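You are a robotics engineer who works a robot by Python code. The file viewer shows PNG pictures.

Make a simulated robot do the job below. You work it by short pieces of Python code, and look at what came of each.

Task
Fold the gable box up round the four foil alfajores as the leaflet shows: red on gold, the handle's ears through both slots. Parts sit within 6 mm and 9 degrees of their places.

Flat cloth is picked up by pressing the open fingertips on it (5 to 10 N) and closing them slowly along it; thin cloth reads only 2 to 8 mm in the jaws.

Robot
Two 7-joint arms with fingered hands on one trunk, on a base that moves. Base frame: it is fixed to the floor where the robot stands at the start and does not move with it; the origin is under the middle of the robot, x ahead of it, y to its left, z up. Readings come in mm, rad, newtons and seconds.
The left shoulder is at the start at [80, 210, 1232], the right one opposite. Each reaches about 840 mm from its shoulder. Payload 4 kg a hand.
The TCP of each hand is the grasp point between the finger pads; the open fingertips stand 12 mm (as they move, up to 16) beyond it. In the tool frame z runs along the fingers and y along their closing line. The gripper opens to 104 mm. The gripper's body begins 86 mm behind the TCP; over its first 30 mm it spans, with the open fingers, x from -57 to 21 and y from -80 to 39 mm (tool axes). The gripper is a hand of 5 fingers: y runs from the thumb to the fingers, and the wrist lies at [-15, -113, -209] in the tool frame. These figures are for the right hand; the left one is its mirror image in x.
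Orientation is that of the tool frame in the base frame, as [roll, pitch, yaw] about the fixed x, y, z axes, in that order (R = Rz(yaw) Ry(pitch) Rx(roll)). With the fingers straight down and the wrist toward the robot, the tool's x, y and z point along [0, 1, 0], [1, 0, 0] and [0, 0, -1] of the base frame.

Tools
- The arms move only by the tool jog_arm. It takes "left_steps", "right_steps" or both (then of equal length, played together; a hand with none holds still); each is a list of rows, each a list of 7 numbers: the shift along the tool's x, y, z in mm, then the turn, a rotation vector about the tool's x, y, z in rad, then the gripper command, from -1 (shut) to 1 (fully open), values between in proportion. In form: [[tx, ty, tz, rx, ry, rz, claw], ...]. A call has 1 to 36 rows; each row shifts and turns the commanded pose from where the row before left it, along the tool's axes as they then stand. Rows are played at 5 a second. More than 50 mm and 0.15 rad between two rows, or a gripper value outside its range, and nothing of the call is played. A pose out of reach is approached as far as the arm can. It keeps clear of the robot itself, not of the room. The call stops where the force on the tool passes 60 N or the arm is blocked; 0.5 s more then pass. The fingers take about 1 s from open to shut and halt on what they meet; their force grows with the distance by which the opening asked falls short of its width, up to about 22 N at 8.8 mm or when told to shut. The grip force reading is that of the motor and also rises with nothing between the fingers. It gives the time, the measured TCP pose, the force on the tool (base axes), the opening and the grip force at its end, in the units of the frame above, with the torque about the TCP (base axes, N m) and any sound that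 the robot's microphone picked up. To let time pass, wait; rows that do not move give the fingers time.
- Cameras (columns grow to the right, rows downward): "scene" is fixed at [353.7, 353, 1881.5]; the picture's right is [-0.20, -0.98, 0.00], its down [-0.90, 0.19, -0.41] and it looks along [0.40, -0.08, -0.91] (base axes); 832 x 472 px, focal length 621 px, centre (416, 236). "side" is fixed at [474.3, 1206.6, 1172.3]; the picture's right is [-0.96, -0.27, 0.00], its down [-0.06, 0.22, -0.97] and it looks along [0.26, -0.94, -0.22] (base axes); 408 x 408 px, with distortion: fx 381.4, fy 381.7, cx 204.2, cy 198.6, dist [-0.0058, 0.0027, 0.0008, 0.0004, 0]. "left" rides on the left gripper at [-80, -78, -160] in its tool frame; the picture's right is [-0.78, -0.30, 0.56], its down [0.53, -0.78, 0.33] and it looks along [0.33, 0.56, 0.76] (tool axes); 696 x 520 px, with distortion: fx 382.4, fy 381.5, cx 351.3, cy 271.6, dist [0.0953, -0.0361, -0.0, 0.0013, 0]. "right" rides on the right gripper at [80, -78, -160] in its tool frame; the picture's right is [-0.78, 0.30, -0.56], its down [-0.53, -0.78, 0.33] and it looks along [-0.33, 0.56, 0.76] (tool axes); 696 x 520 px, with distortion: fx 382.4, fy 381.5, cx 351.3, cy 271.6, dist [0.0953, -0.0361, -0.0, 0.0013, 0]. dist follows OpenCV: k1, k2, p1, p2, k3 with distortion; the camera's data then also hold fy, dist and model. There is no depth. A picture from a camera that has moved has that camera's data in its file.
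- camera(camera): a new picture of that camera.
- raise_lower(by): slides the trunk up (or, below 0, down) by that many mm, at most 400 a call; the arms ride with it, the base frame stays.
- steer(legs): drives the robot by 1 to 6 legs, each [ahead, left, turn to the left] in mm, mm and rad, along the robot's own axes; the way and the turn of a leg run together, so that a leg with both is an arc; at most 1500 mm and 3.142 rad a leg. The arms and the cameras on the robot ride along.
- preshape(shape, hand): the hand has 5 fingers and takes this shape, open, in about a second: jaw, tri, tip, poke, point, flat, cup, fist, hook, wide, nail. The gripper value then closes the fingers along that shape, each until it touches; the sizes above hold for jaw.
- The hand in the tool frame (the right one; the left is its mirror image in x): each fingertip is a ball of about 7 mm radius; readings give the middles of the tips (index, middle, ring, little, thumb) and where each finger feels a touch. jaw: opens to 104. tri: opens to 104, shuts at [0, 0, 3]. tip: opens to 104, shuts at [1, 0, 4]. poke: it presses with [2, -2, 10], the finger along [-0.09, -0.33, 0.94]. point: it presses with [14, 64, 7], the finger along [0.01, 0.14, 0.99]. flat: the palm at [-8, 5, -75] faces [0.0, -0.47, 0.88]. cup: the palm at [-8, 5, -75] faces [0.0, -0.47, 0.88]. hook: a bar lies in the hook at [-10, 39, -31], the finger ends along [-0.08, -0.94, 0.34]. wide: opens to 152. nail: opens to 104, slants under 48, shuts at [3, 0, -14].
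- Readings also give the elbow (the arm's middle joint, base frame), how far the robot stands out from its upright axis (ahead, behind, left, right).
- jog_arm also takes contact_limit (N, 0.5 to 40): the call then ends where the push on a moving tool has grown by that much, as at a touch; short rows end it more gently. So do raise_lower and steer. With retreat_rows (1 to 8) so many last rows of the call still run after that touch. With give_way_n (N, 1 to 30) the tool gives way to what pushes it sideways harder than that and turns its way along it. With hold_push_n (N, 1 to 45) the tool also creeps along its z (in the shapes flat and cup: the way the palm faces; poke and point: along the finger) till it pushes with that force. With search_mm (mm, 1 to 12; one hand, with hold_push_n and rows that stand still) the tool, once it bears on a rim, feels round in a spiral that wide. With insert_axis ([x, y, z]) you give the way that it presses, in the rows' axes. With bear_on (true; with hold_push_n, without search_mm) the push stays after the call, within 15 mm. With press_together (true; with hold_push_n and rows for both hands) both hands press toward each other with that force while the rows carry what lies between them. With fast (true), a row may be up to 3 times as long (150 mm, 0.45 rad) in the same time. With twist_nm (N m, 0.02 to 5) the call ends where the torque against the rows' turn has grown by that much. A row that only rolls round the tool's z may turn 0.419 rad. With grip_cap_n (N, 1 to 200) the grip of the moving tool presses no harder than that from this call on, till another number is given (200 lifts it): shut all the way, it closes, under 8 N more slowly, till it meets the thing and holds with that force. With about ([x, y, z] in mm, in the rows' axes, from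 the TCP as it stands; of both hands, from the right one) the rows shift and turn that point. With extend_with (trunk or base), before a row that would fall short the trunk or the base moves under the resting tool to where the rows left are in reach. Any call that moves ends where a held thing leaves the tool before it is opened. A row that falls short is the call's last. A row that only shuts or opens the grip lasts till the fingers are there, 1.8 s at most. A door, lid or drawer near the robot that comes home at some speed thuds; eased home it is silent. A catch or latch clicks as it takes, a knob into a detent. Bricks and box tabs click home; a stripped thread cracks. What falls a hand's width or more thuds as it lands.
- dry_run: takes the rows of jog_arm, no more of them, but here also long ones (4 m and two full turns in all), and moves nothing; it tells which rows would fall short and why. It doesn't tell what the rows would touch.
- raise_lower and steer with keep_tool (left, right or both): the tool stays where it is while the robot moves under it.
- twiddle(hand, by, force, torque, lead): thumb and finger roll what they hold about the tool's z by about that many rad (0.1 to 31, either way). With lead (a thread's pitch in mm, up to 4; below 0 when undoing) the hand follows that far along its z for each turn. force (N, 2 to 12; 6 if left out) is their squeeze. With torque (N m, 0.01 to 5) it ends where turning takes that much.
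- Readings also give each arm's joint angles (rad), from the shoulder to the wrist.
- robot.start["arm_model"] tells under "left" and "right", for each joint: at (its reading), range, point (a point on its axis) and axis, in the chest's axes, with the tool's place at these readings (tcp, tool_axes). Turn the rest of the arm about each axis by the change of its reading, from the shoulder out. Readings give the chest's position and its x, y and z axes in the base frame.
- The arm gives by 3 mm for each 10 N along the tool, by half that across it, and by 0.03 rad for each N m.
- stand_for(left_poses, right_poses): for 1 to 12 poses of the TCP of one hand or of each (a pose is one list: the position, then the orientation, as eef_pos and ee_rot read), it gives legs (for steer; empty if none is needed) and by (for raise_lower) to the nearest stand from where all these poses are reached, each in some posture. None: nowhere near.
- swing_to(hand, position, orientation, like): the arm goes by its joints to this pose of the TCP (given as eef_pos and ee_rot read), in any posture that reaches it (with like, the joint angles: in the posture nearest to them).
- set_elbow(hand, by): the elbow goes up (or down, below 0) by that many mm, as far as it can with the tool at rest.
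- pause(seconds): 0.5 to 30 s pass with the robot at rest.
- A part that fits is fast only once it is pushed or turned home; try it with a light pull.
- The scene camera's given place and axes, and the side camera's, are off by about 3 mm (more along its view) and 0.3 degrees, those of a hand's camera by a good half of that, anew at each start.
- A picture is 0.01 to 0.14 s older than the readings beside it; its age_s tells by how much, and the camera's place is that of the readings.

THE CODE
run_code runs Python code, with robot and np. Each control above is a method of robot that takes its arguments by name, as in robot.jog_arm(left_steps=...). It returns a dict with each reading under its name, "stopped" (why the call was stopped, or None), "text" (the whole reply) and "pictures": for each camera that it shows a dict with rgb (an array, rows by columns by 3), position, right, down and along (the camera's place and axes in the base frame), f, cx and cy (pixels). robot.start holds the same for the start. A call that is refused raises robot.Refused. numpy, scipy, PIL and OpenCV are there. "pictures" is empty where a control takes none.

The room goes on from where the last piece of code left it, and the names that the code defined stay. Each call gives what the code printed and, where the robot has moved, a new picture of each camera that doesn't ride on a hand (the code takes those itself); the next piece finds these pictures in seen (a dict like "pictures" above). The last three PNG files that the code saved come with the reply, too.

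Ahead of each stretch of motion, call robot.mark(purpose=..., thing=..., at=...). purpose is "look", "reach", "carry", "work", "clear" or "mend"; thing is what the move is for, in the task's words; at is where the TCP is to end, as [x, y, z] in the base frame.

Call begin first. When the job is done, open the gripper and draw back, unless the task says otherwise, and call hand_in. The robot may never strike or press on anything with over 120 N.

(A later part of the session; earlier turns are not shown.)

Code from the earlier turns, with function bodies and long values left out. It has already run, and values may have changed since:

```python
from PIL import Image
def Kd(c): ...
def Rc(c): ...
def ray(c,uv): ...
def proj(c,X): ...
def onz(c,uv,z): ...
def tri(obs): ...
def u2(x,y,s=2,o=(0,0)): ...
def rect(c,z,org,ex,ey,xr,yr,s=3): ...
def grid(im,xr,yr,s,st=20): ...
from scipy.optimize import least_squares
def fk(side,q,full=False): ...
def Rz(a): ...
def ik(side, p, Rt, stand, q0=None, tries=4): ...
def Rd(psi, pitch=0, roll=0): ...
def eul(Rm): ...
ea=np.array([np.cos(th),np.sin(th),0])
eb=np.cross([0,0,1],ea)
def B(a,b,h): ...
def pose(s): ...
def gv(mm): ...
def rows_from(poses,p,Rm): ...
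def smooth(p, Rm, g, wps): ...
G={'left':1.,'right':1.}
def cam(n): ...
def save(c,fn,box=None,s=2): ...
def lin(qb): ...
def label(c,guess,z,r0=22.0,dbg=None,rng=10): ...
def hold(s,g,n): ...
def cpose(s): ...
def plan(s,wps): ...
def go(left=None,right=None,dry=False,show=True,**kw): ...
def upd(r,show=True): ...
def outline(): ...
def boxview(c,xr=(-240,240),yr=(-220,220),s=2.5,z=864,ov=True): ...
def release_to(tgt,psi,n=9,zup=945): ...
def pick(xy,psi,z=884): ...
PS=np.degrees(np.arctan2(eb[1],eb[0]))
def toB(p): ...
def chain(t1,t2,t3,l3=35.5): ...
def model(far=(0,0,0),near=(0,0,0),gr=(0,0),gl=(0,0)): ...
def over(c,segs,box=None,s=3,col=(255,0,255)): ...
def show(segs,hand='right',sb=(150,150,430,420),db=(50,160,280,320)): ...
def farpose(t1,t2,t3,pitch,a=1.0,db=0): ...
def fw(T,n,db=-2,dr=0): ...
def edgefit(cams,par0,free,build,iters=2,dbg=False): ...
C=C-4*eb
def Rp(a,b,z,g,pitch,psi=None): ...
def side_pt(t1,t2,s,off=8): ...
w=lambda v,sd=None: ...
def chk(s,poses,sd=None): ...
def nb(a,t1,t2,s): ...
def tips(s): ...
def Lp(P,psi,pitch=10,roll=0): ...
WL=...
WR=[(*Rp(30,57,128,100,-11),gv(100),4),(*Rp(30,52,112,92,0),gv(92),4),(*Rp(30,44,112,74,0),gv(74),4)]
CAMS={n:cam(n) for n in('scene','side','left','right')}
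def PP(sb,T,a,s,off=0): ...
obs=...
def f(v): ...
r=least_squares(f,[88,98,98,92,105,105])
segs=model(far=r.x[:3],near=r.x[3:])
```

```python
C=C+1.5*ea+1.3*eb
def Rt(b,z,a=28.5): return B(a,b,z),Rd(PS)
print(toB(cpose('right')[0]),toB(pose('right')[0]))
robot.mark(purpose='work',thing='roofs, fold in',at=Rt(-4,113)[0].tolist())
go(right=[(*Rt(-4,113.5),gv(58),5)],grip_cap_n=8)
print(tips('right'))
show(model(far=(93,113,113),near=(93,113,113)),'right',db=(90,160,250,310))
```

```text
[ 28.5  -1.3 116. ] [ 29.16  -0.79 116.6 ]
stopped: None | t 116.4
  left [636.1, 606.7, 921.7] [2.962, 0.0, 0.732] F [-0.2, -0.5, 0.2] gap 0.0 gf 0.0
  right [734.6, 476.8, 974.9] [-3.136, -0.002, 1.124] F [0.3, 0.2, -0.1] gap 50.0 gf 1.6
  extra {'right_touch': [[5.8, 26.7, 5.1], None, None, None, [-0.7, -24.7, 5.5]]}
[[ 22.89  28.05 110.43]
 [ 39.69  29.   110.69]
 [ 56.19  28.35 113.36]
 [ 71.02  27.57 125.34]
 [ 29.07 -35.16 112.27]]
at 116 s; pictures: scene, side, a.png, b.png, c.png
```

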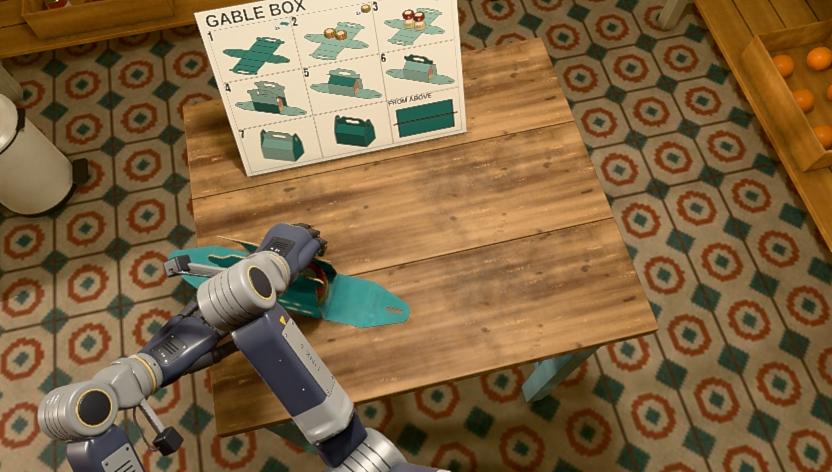

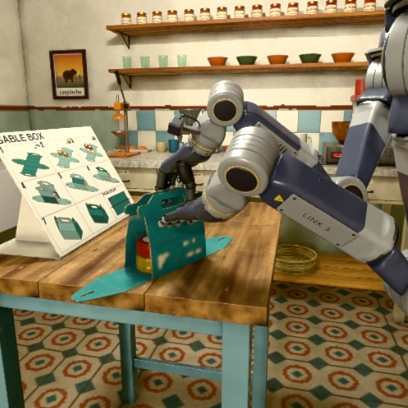

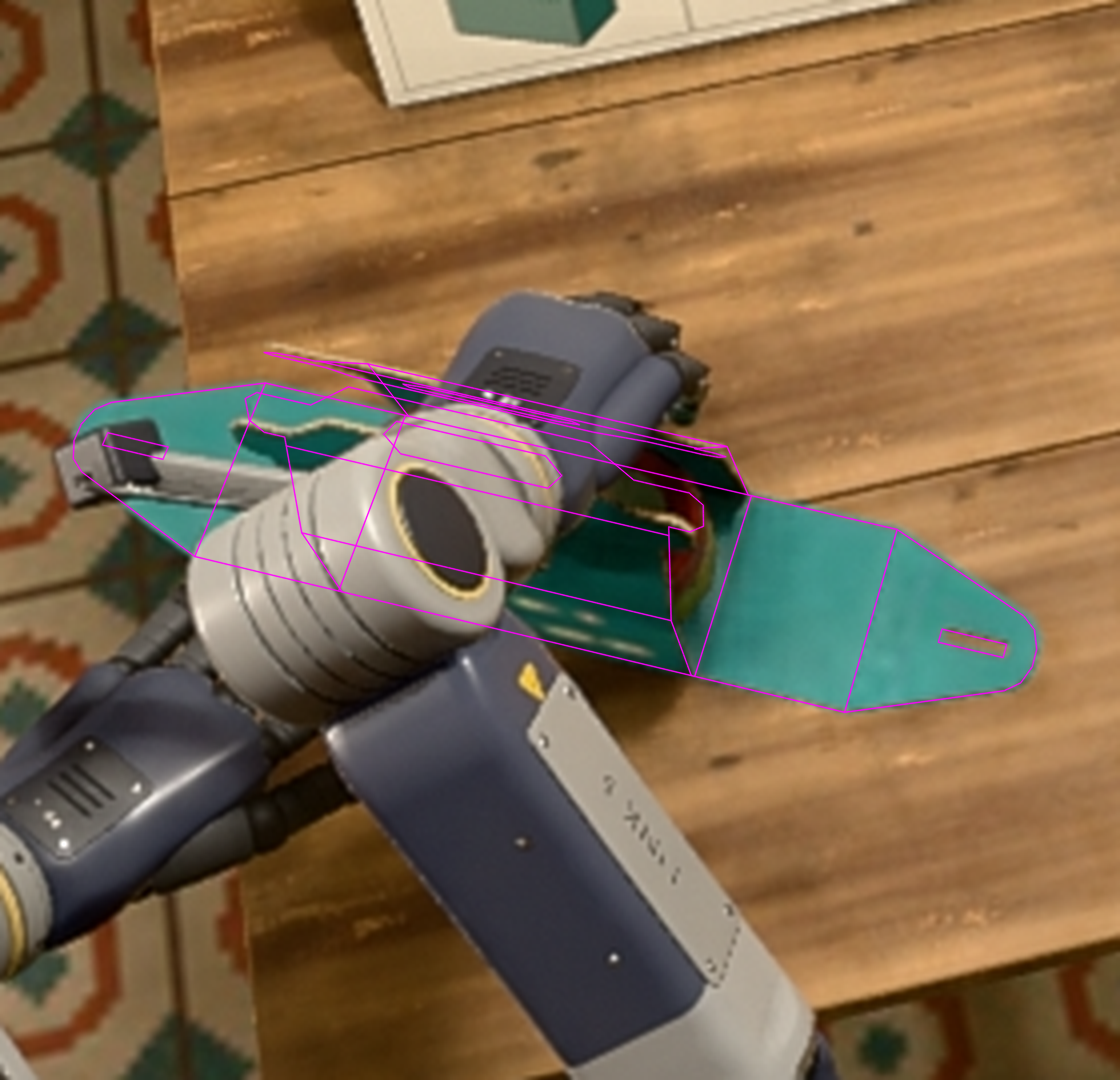

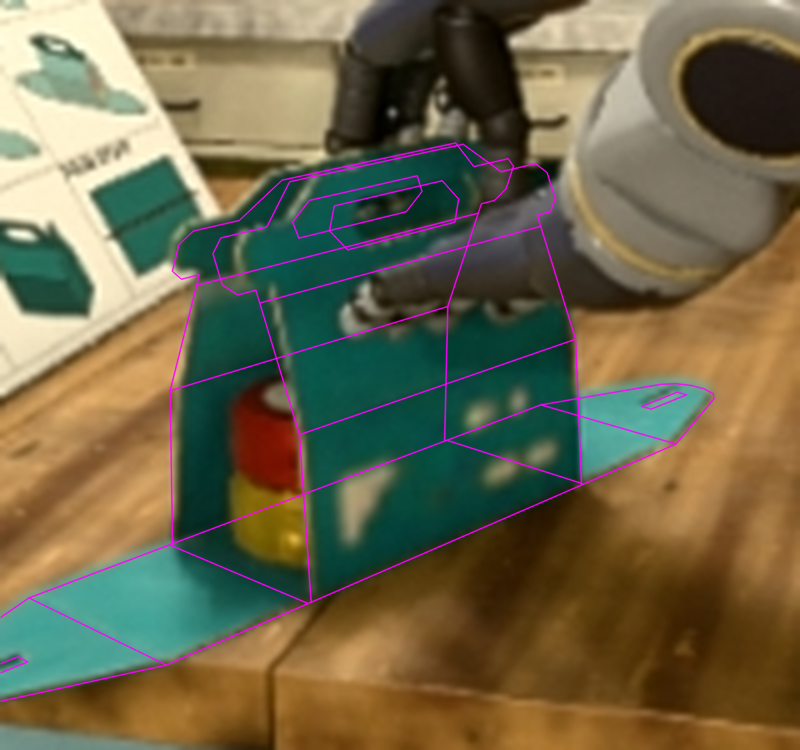

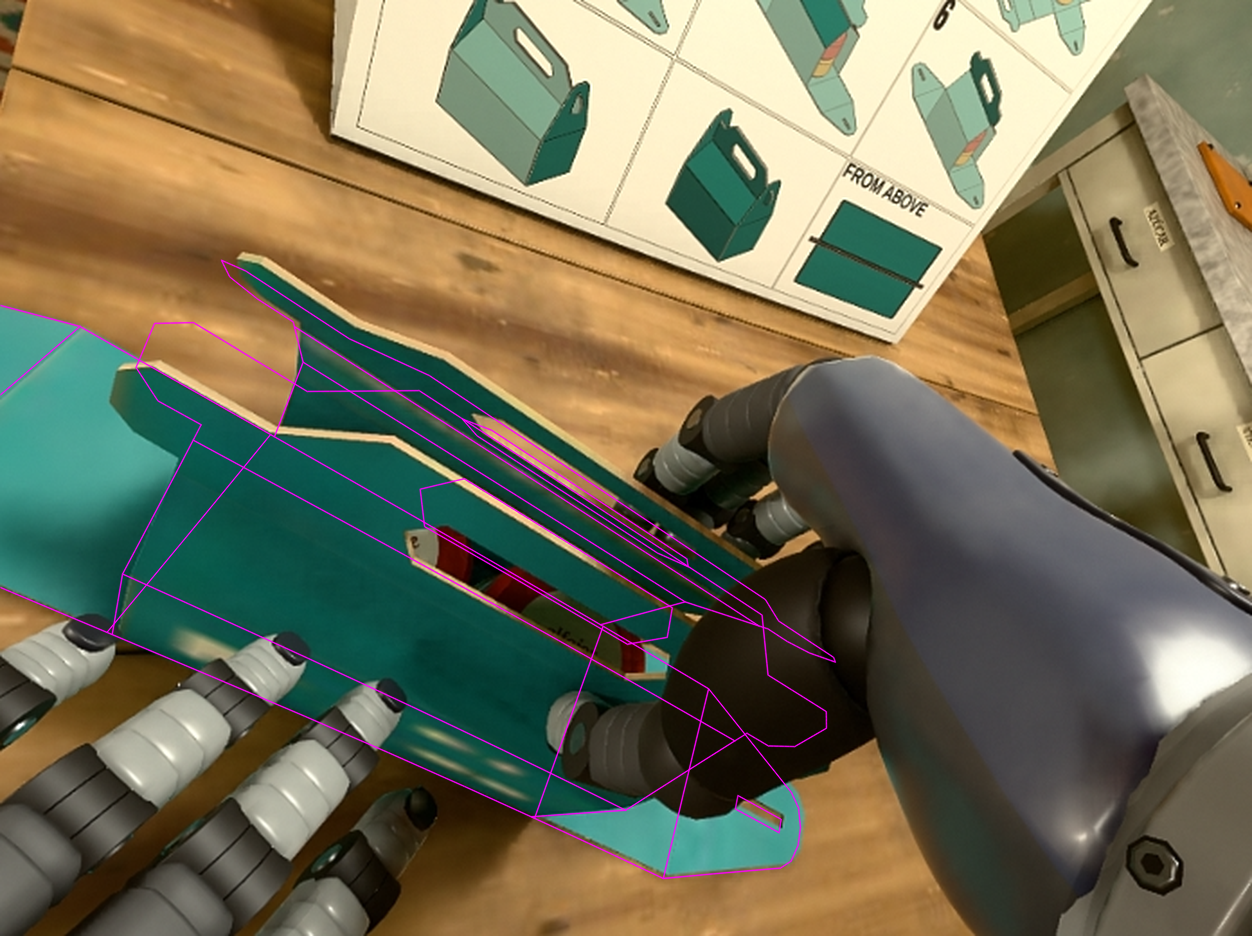

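```python
go(right=[(*Rt(-0.8,112),gv(50),3),(*Rt(-0.5,109),gv(36),5)])
print(tips('right'))
show(model(far=(94,121,113),near=(94,121,113)),'right',db=(90,160,250,310))
```

```text
stopped: None | t 118.9
  left [636.0, 606.7, 921.7] [2.962, 0.0, 0.732] F [-0.4, 0.9, 0.4] gap 0.0 gf 0.1
  right [738.0, 474.7, 971.0] [-3.138, -0.002, 1.124] F [-0.2, 0.1, 1.7] gap 37.5 gf 4.4
  extra {'right_touch': [[6.5, 21.6, 6.6], [-11.7, 22.2, 5.6], None, None, [0.1, -16.4, 5.4]]}
[[ 22.8   26.13 106.32]
 [ 40.11  26.18 106.68]
 [ 55.91  26.43 110.15]
 [ 71.63  22.82 122.73]
 [ 28.64 -22.08 108.18]]
at 119 s; pictures: scene, side, a.png, b.png, c.png
```

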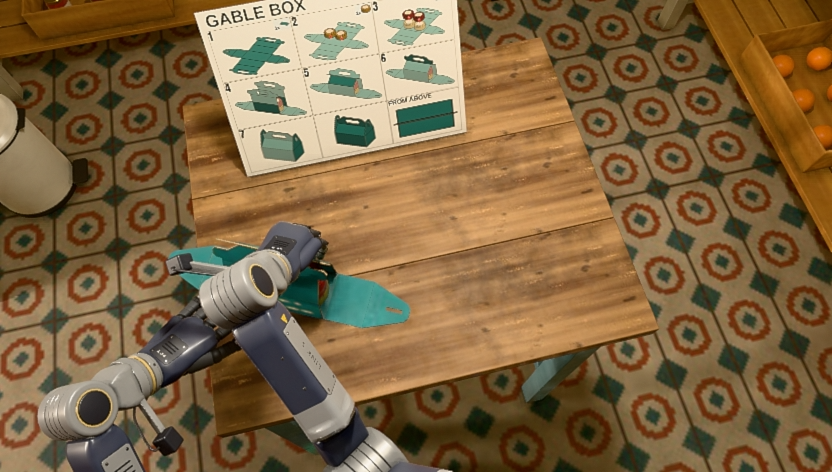

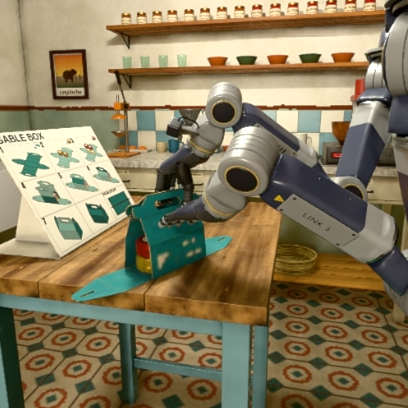

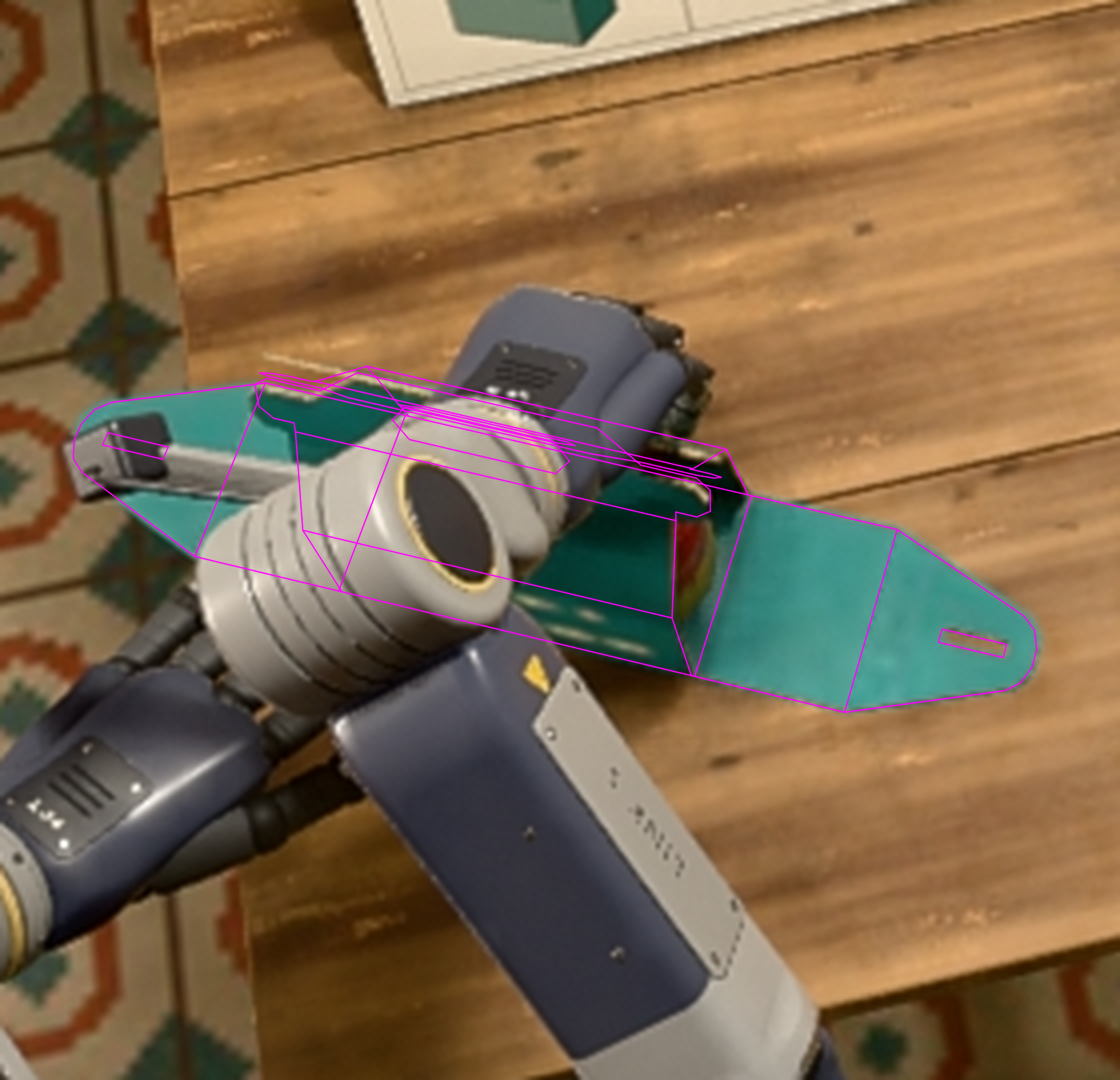

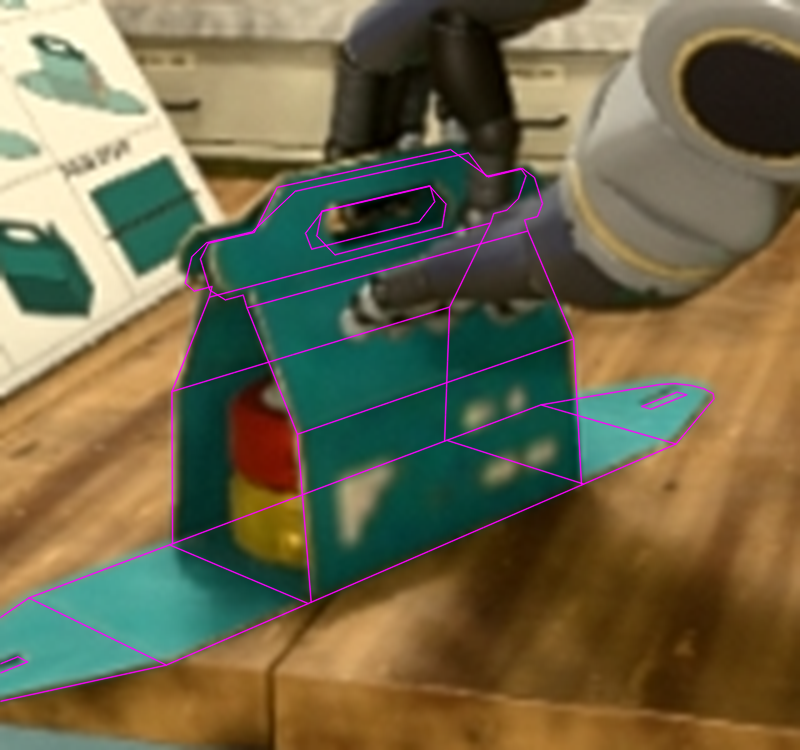

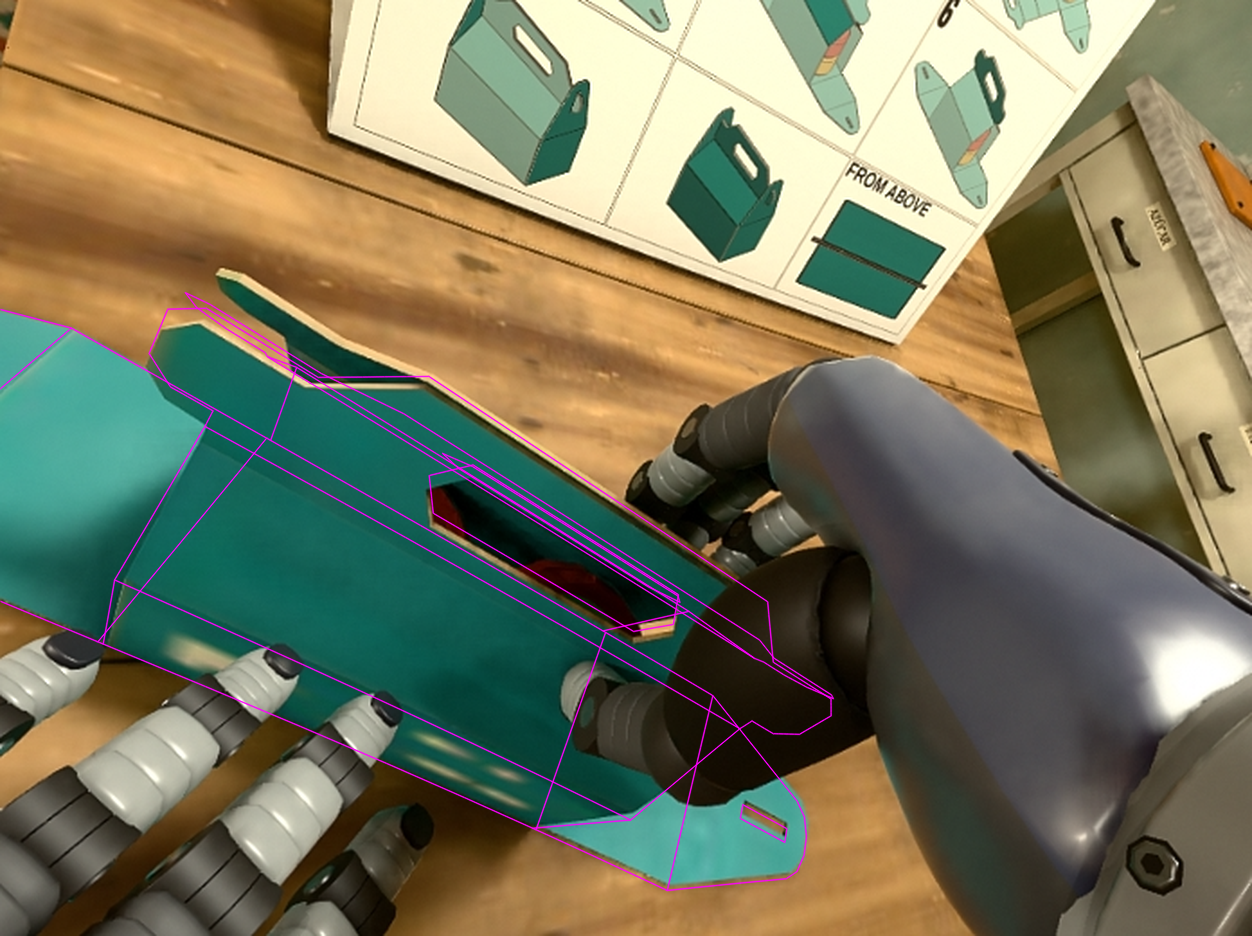

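```python
robot.mark(purpose='work',thing='handle halves, fold up together',at=Rt(-1,105)[0].tolist())
go(right=[(*Rt(-1.5,105),gv(16),7)])
print(tips('right'))
show(model(far=(93,136,96),near=(93,136,96)),'right',db=(90,160,250,310))
```

```text
stopped: None | t 120.6
  left [635.7, 606.6, 921.8] [2.962, 0.0, 0.732] F [0.6, -0.6, -0.1] gap 0.0 gf 0.0
  right [736.5, 475.1, 971.2] [3.141, -0.006, 1.125] F [0.4, 0.3, 7.2] gap 30.3 gf 4.7
  extra {'right_touch': [[6.5, 19.5, 5.7], [-11.1, 18.8, 6.3], [-27.1, 17.7, 3.6], None, [1.0, -14.2, 6.4]]}
[[ 23.54  21.82 106.45]
 [ 40.34  22.58 106.75]
 [ 56.76  21.33 110.75]
 [ 72.73  20.19 122.25]
 [ 29.14 -20.5  108.59]]
at 121 s; pictures: scene, side, a.png, b.png, c.png
```

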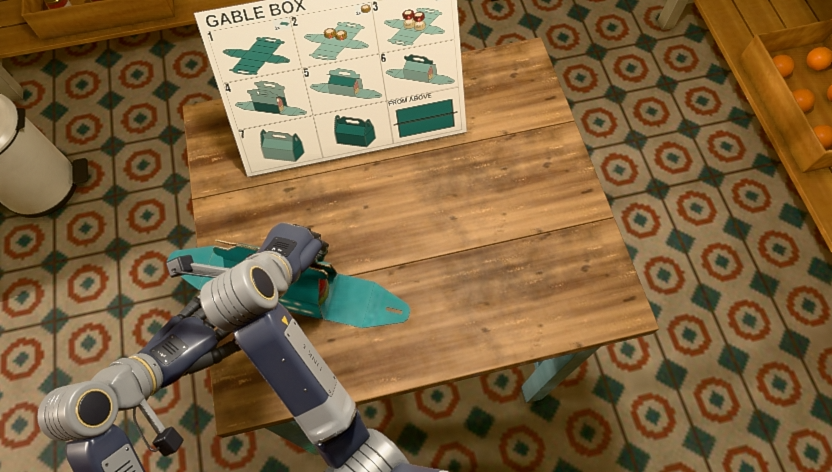

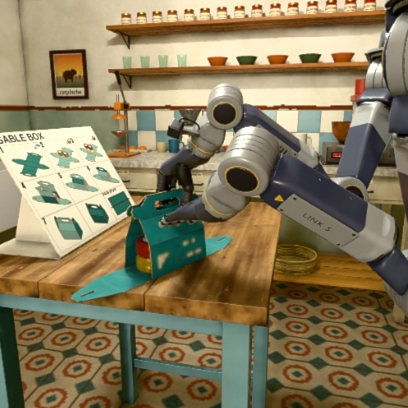

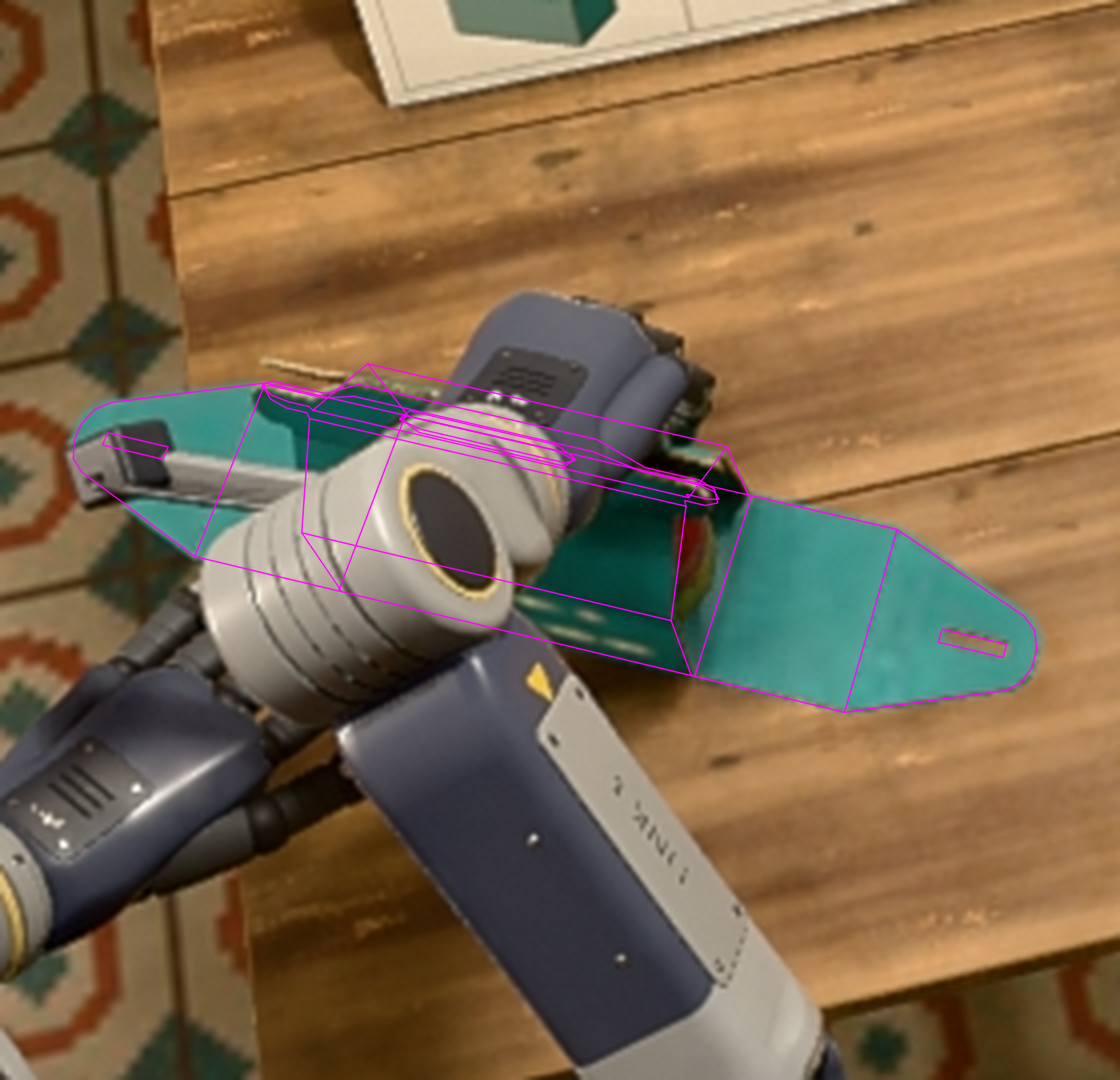

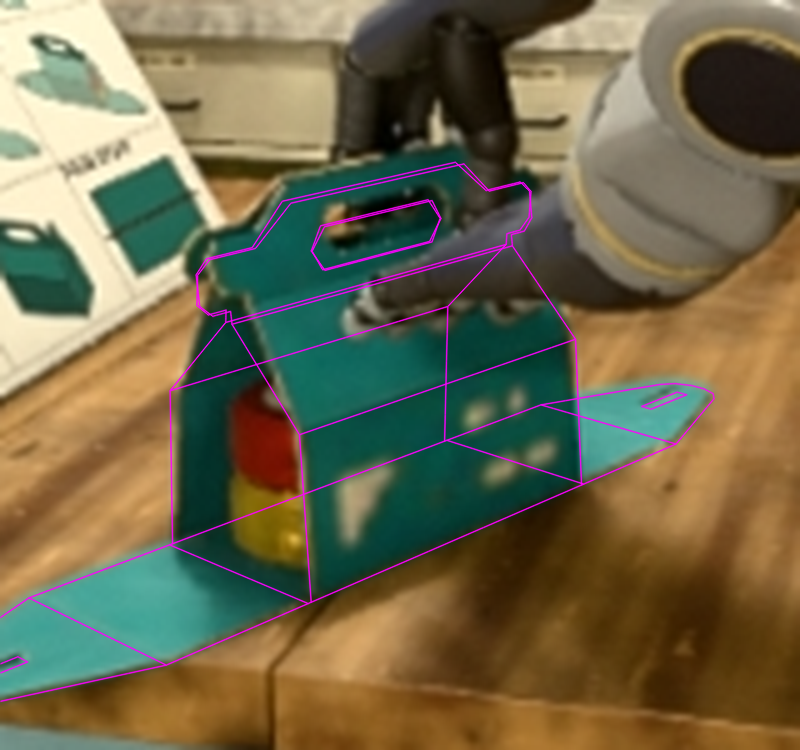

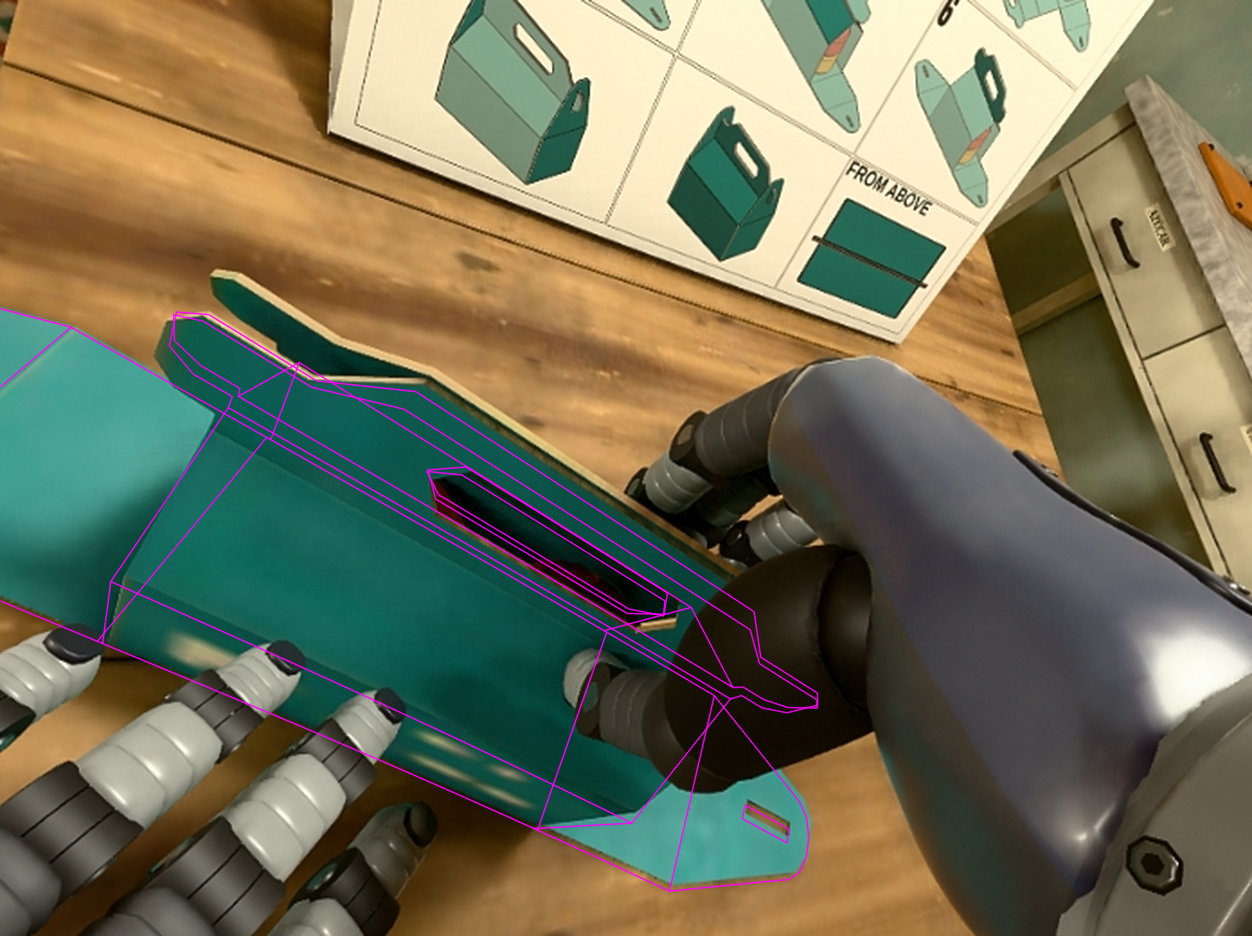

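```python
go(right=[(*Rt(-1.8,104.5),gv(8),6)],grip_cap_n=15)
print(tips('right'))
show(model(far=(93,136,96),near=(93,136,96)),'right',db=(90,160,250,310))
```

```text
stopped: None | t 122.0
  left [635.7, 606.6, 921.8] [2.962, 0.0, 0.732] F [-1.0, 0.0, -0.1] gap 0.0 gf 0.0
  right [736.5, 475.2, 970.7] [3.141, -0.006, 1.125] F [0.7, -0.2, 7.5] gap 31.6 gf 5.0
  extra {'right_touch': [[6.0, 19.3, 6.3], [-11.4, 18.8, 6.5], [-27.2, 16.6, 3.4], None, [0.7, -13.9, 4.5]]}
[[ 23.05  21.38 106.55]
 [ 40.75  21.73 107.05]
 [ 56.67  21.29 110.25]
 [ 72.64  20.14 121.75]
 [ 29.25 -21.14 108.29]]
at 122 s; pictures: scene, side, a.png, b.png, c.png
```

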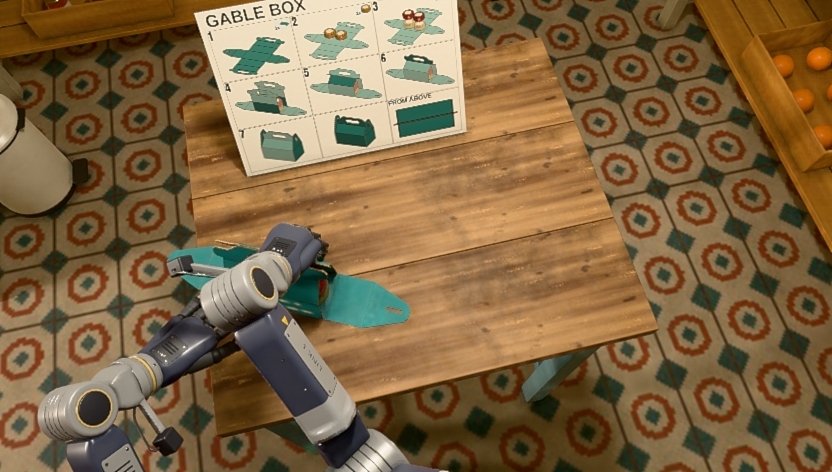

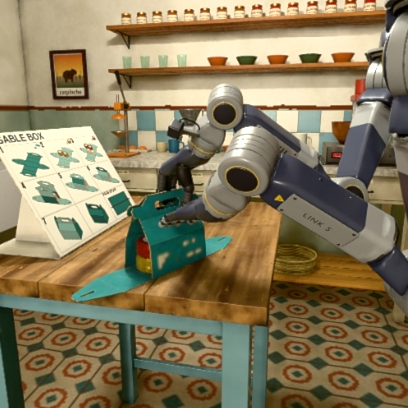

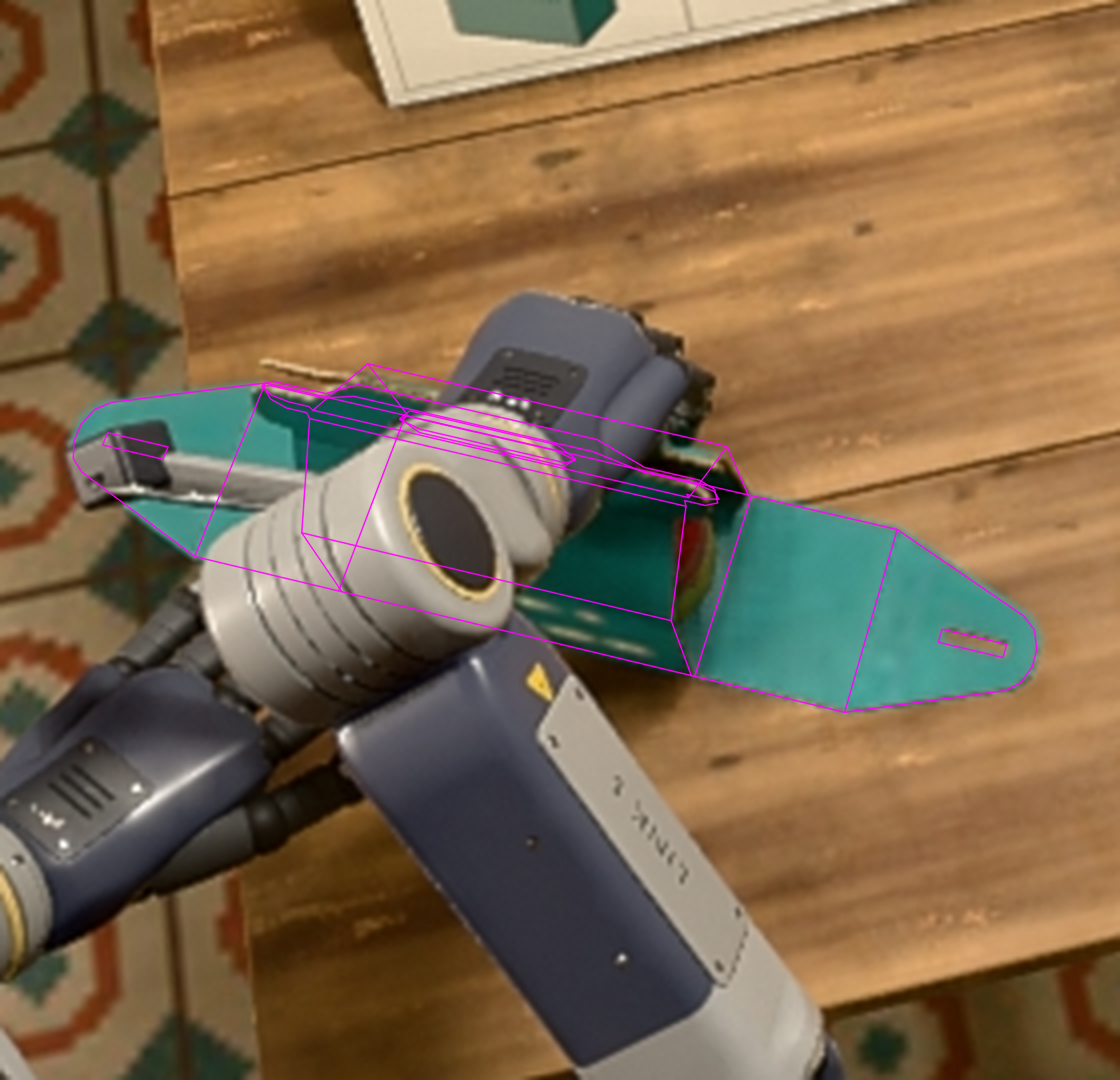

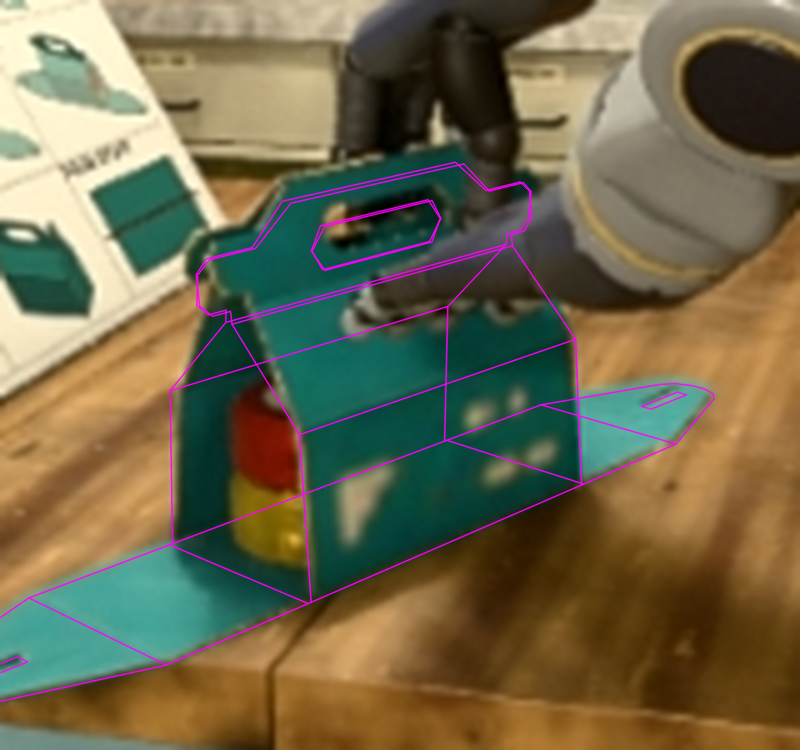

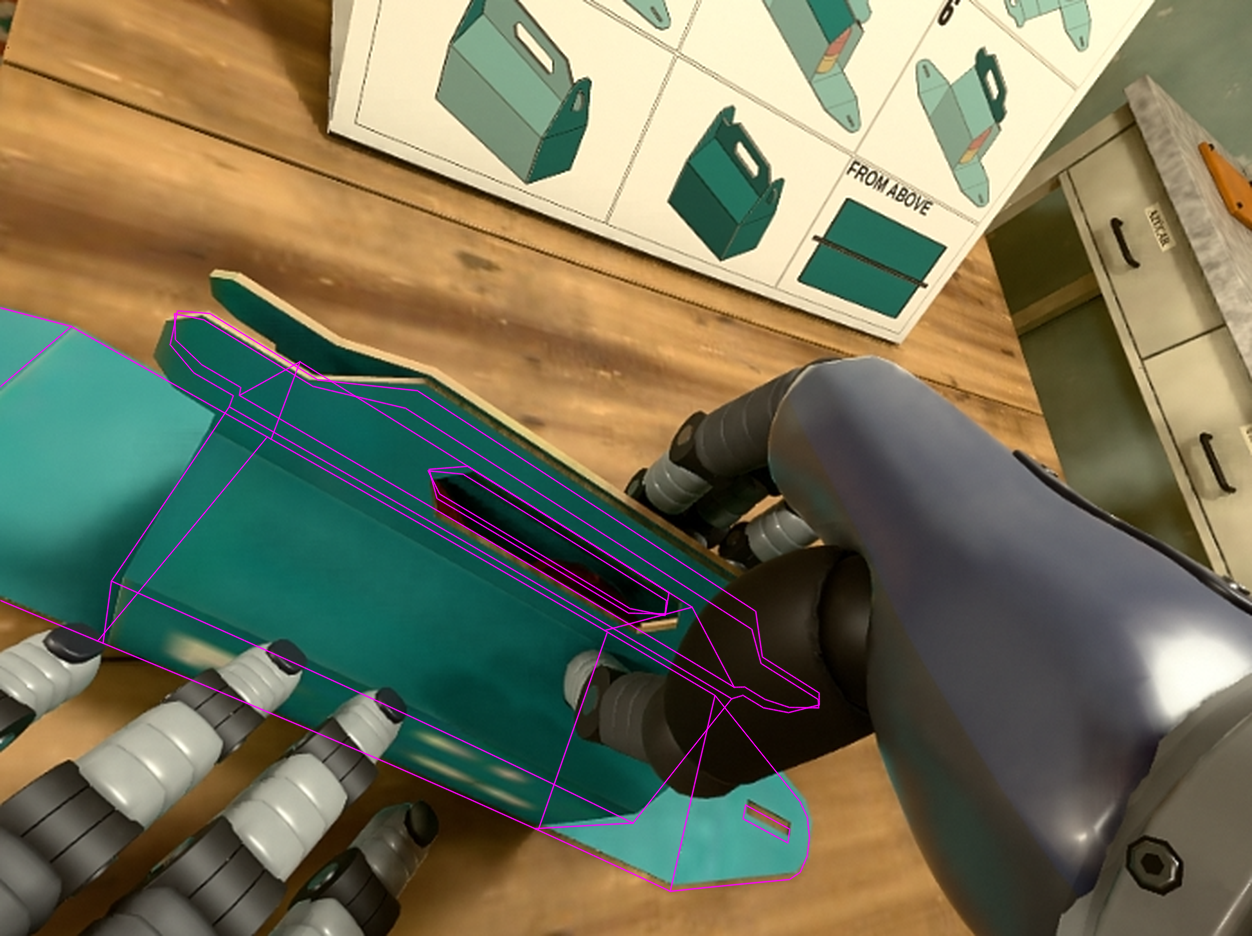

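```python
go(right=[(*Rt(-1.8,99),gv(8),6),(*Rt(-1.8,99),gv(8),2)],contact_limit=12)
print(tips('right'))
show(model(far=(93,136,96),near=(93,136,96)),'right',db=(90,160,250,310))
```

```text
stopped: None | t 123.8
  left [635.7, 606.7, 923.0] [2.962, 0.0, 0.732] F [-0.24, 0.23, -0.44] gap 0.0 gf 0.1
  right [737.2, 476.3, 967.3] [3.139, -0.008, 1.125] F [0.97, -0.45, 11.53] gap 31.8 gf 4.7
  extra {'right_touch': [[5.9, 19.2, 5.3], [-11.2, 18.9, 6.7], [-27.4, 18.6, 3.1], None, [-0.1, -13.2, 4.7]]}
[[ 21.75  21.54 103.21]
 [ 39.45  21.9  103.67]
 [ 55.38  21.45 106.84]
 [ 71.37  20.28 118.31]
 [ 27.96 -20.98 104.85]]
at 124 s; pictures: scene, side, a.png, b.png, c.png
```

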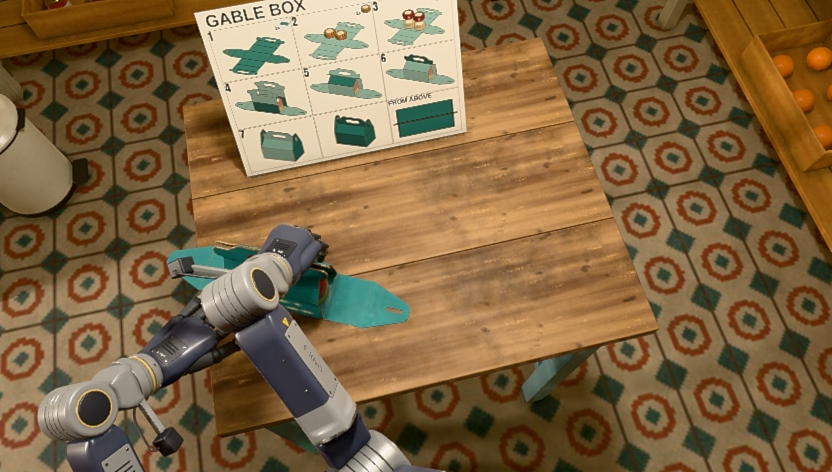

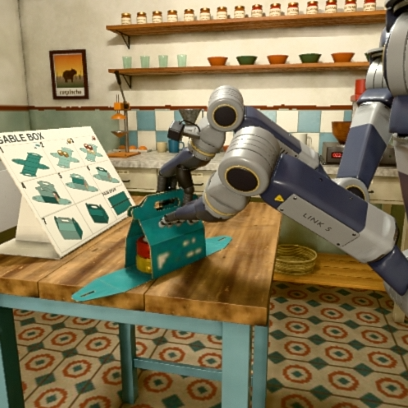

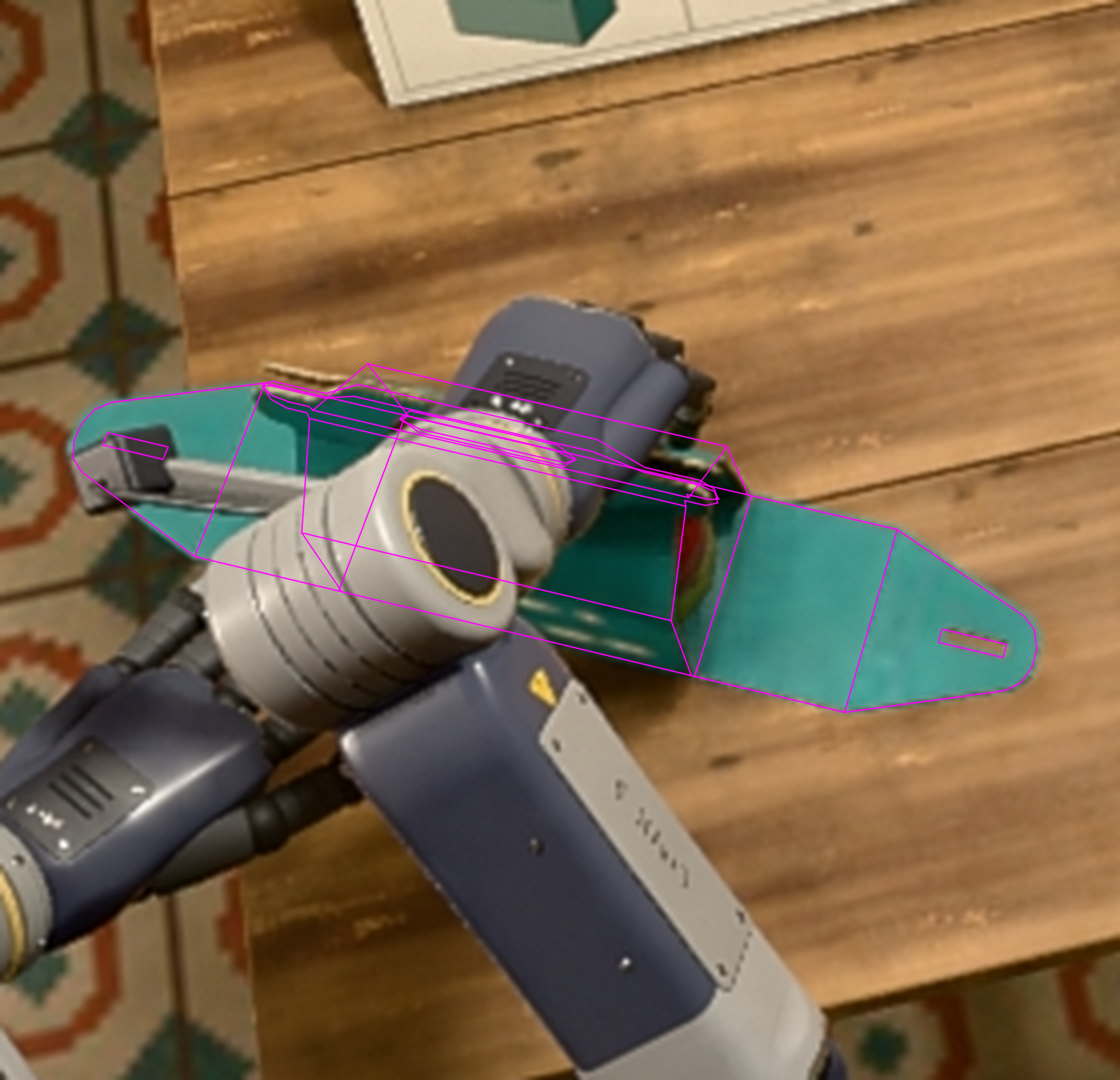

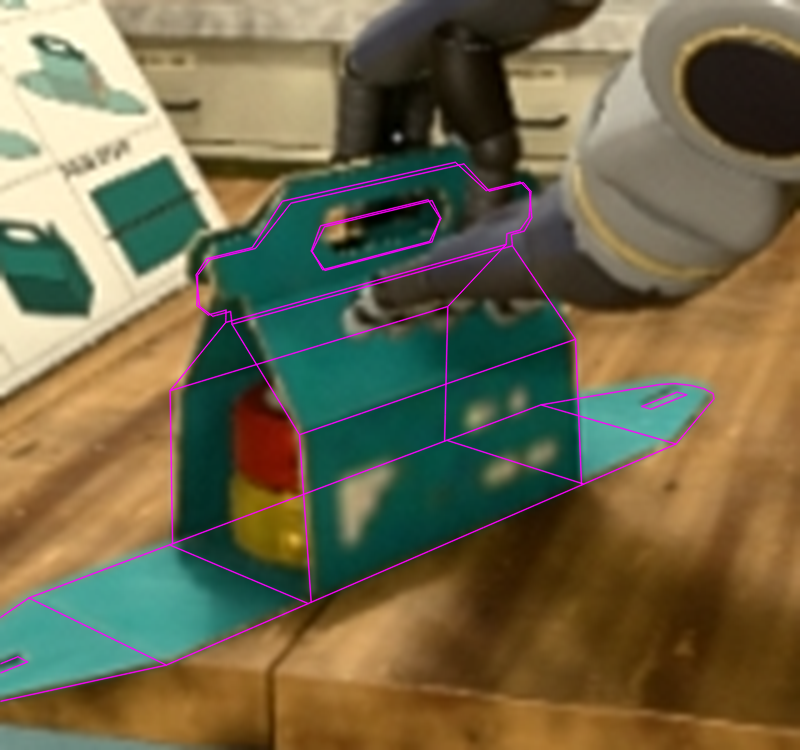

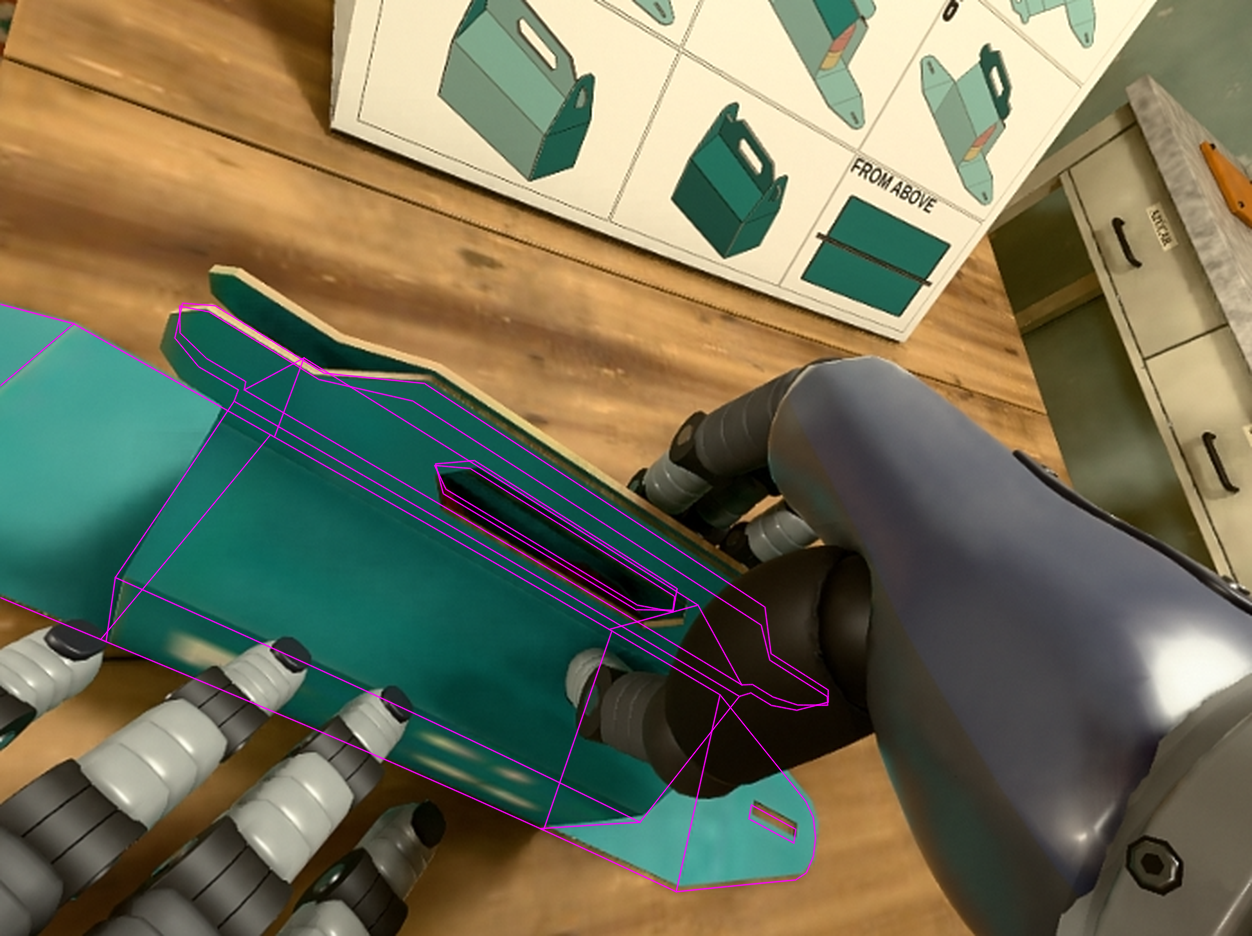

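```python
robot.mark(purpose='mend',thing='handle halves, grip at their foot',at=Rt(-1,117)[0].tolist())
G['right']=gv(34)
go(right=[(*Rt(-1.2,109),gv(38),2),(*Rt(-1,117),gv(38),3)],grip_cap_n=16)
print(tips('right'))
cR=cam('right'); save(cR,'c.png',(50,120,500,520),2.5); save(cam('side'),'b.png',(100,170,240,300),7)
```

```text
stopped: None | t 126.8
  left [636.2, 606.8, 922.9] [2.962, 0.0, 0.732] F [0.1, 0.6, -0.8] gap 0.0 gf 0.1
  right [737.2, 474.2, 971.1] [-3.136, 0.006, 1.126] F [-0.6, 0.2, -0.9] gap 40.0 gf 0.1
  extra {'right_touch': [[4.6, 21.6, 5.9], None, None, None, [1.4, -18.8, 5.8]]}
[[ 25.38  27.5  106.11]
 [ 41.38  28.18 106.71]
 [ 56.26  27.38 110.3 ]
 [ 72.48  24.02 122.62]
 [ 29.9  -26.1  107.14]]
at 127 s; pictures: scene, side, c.png, b.png
```

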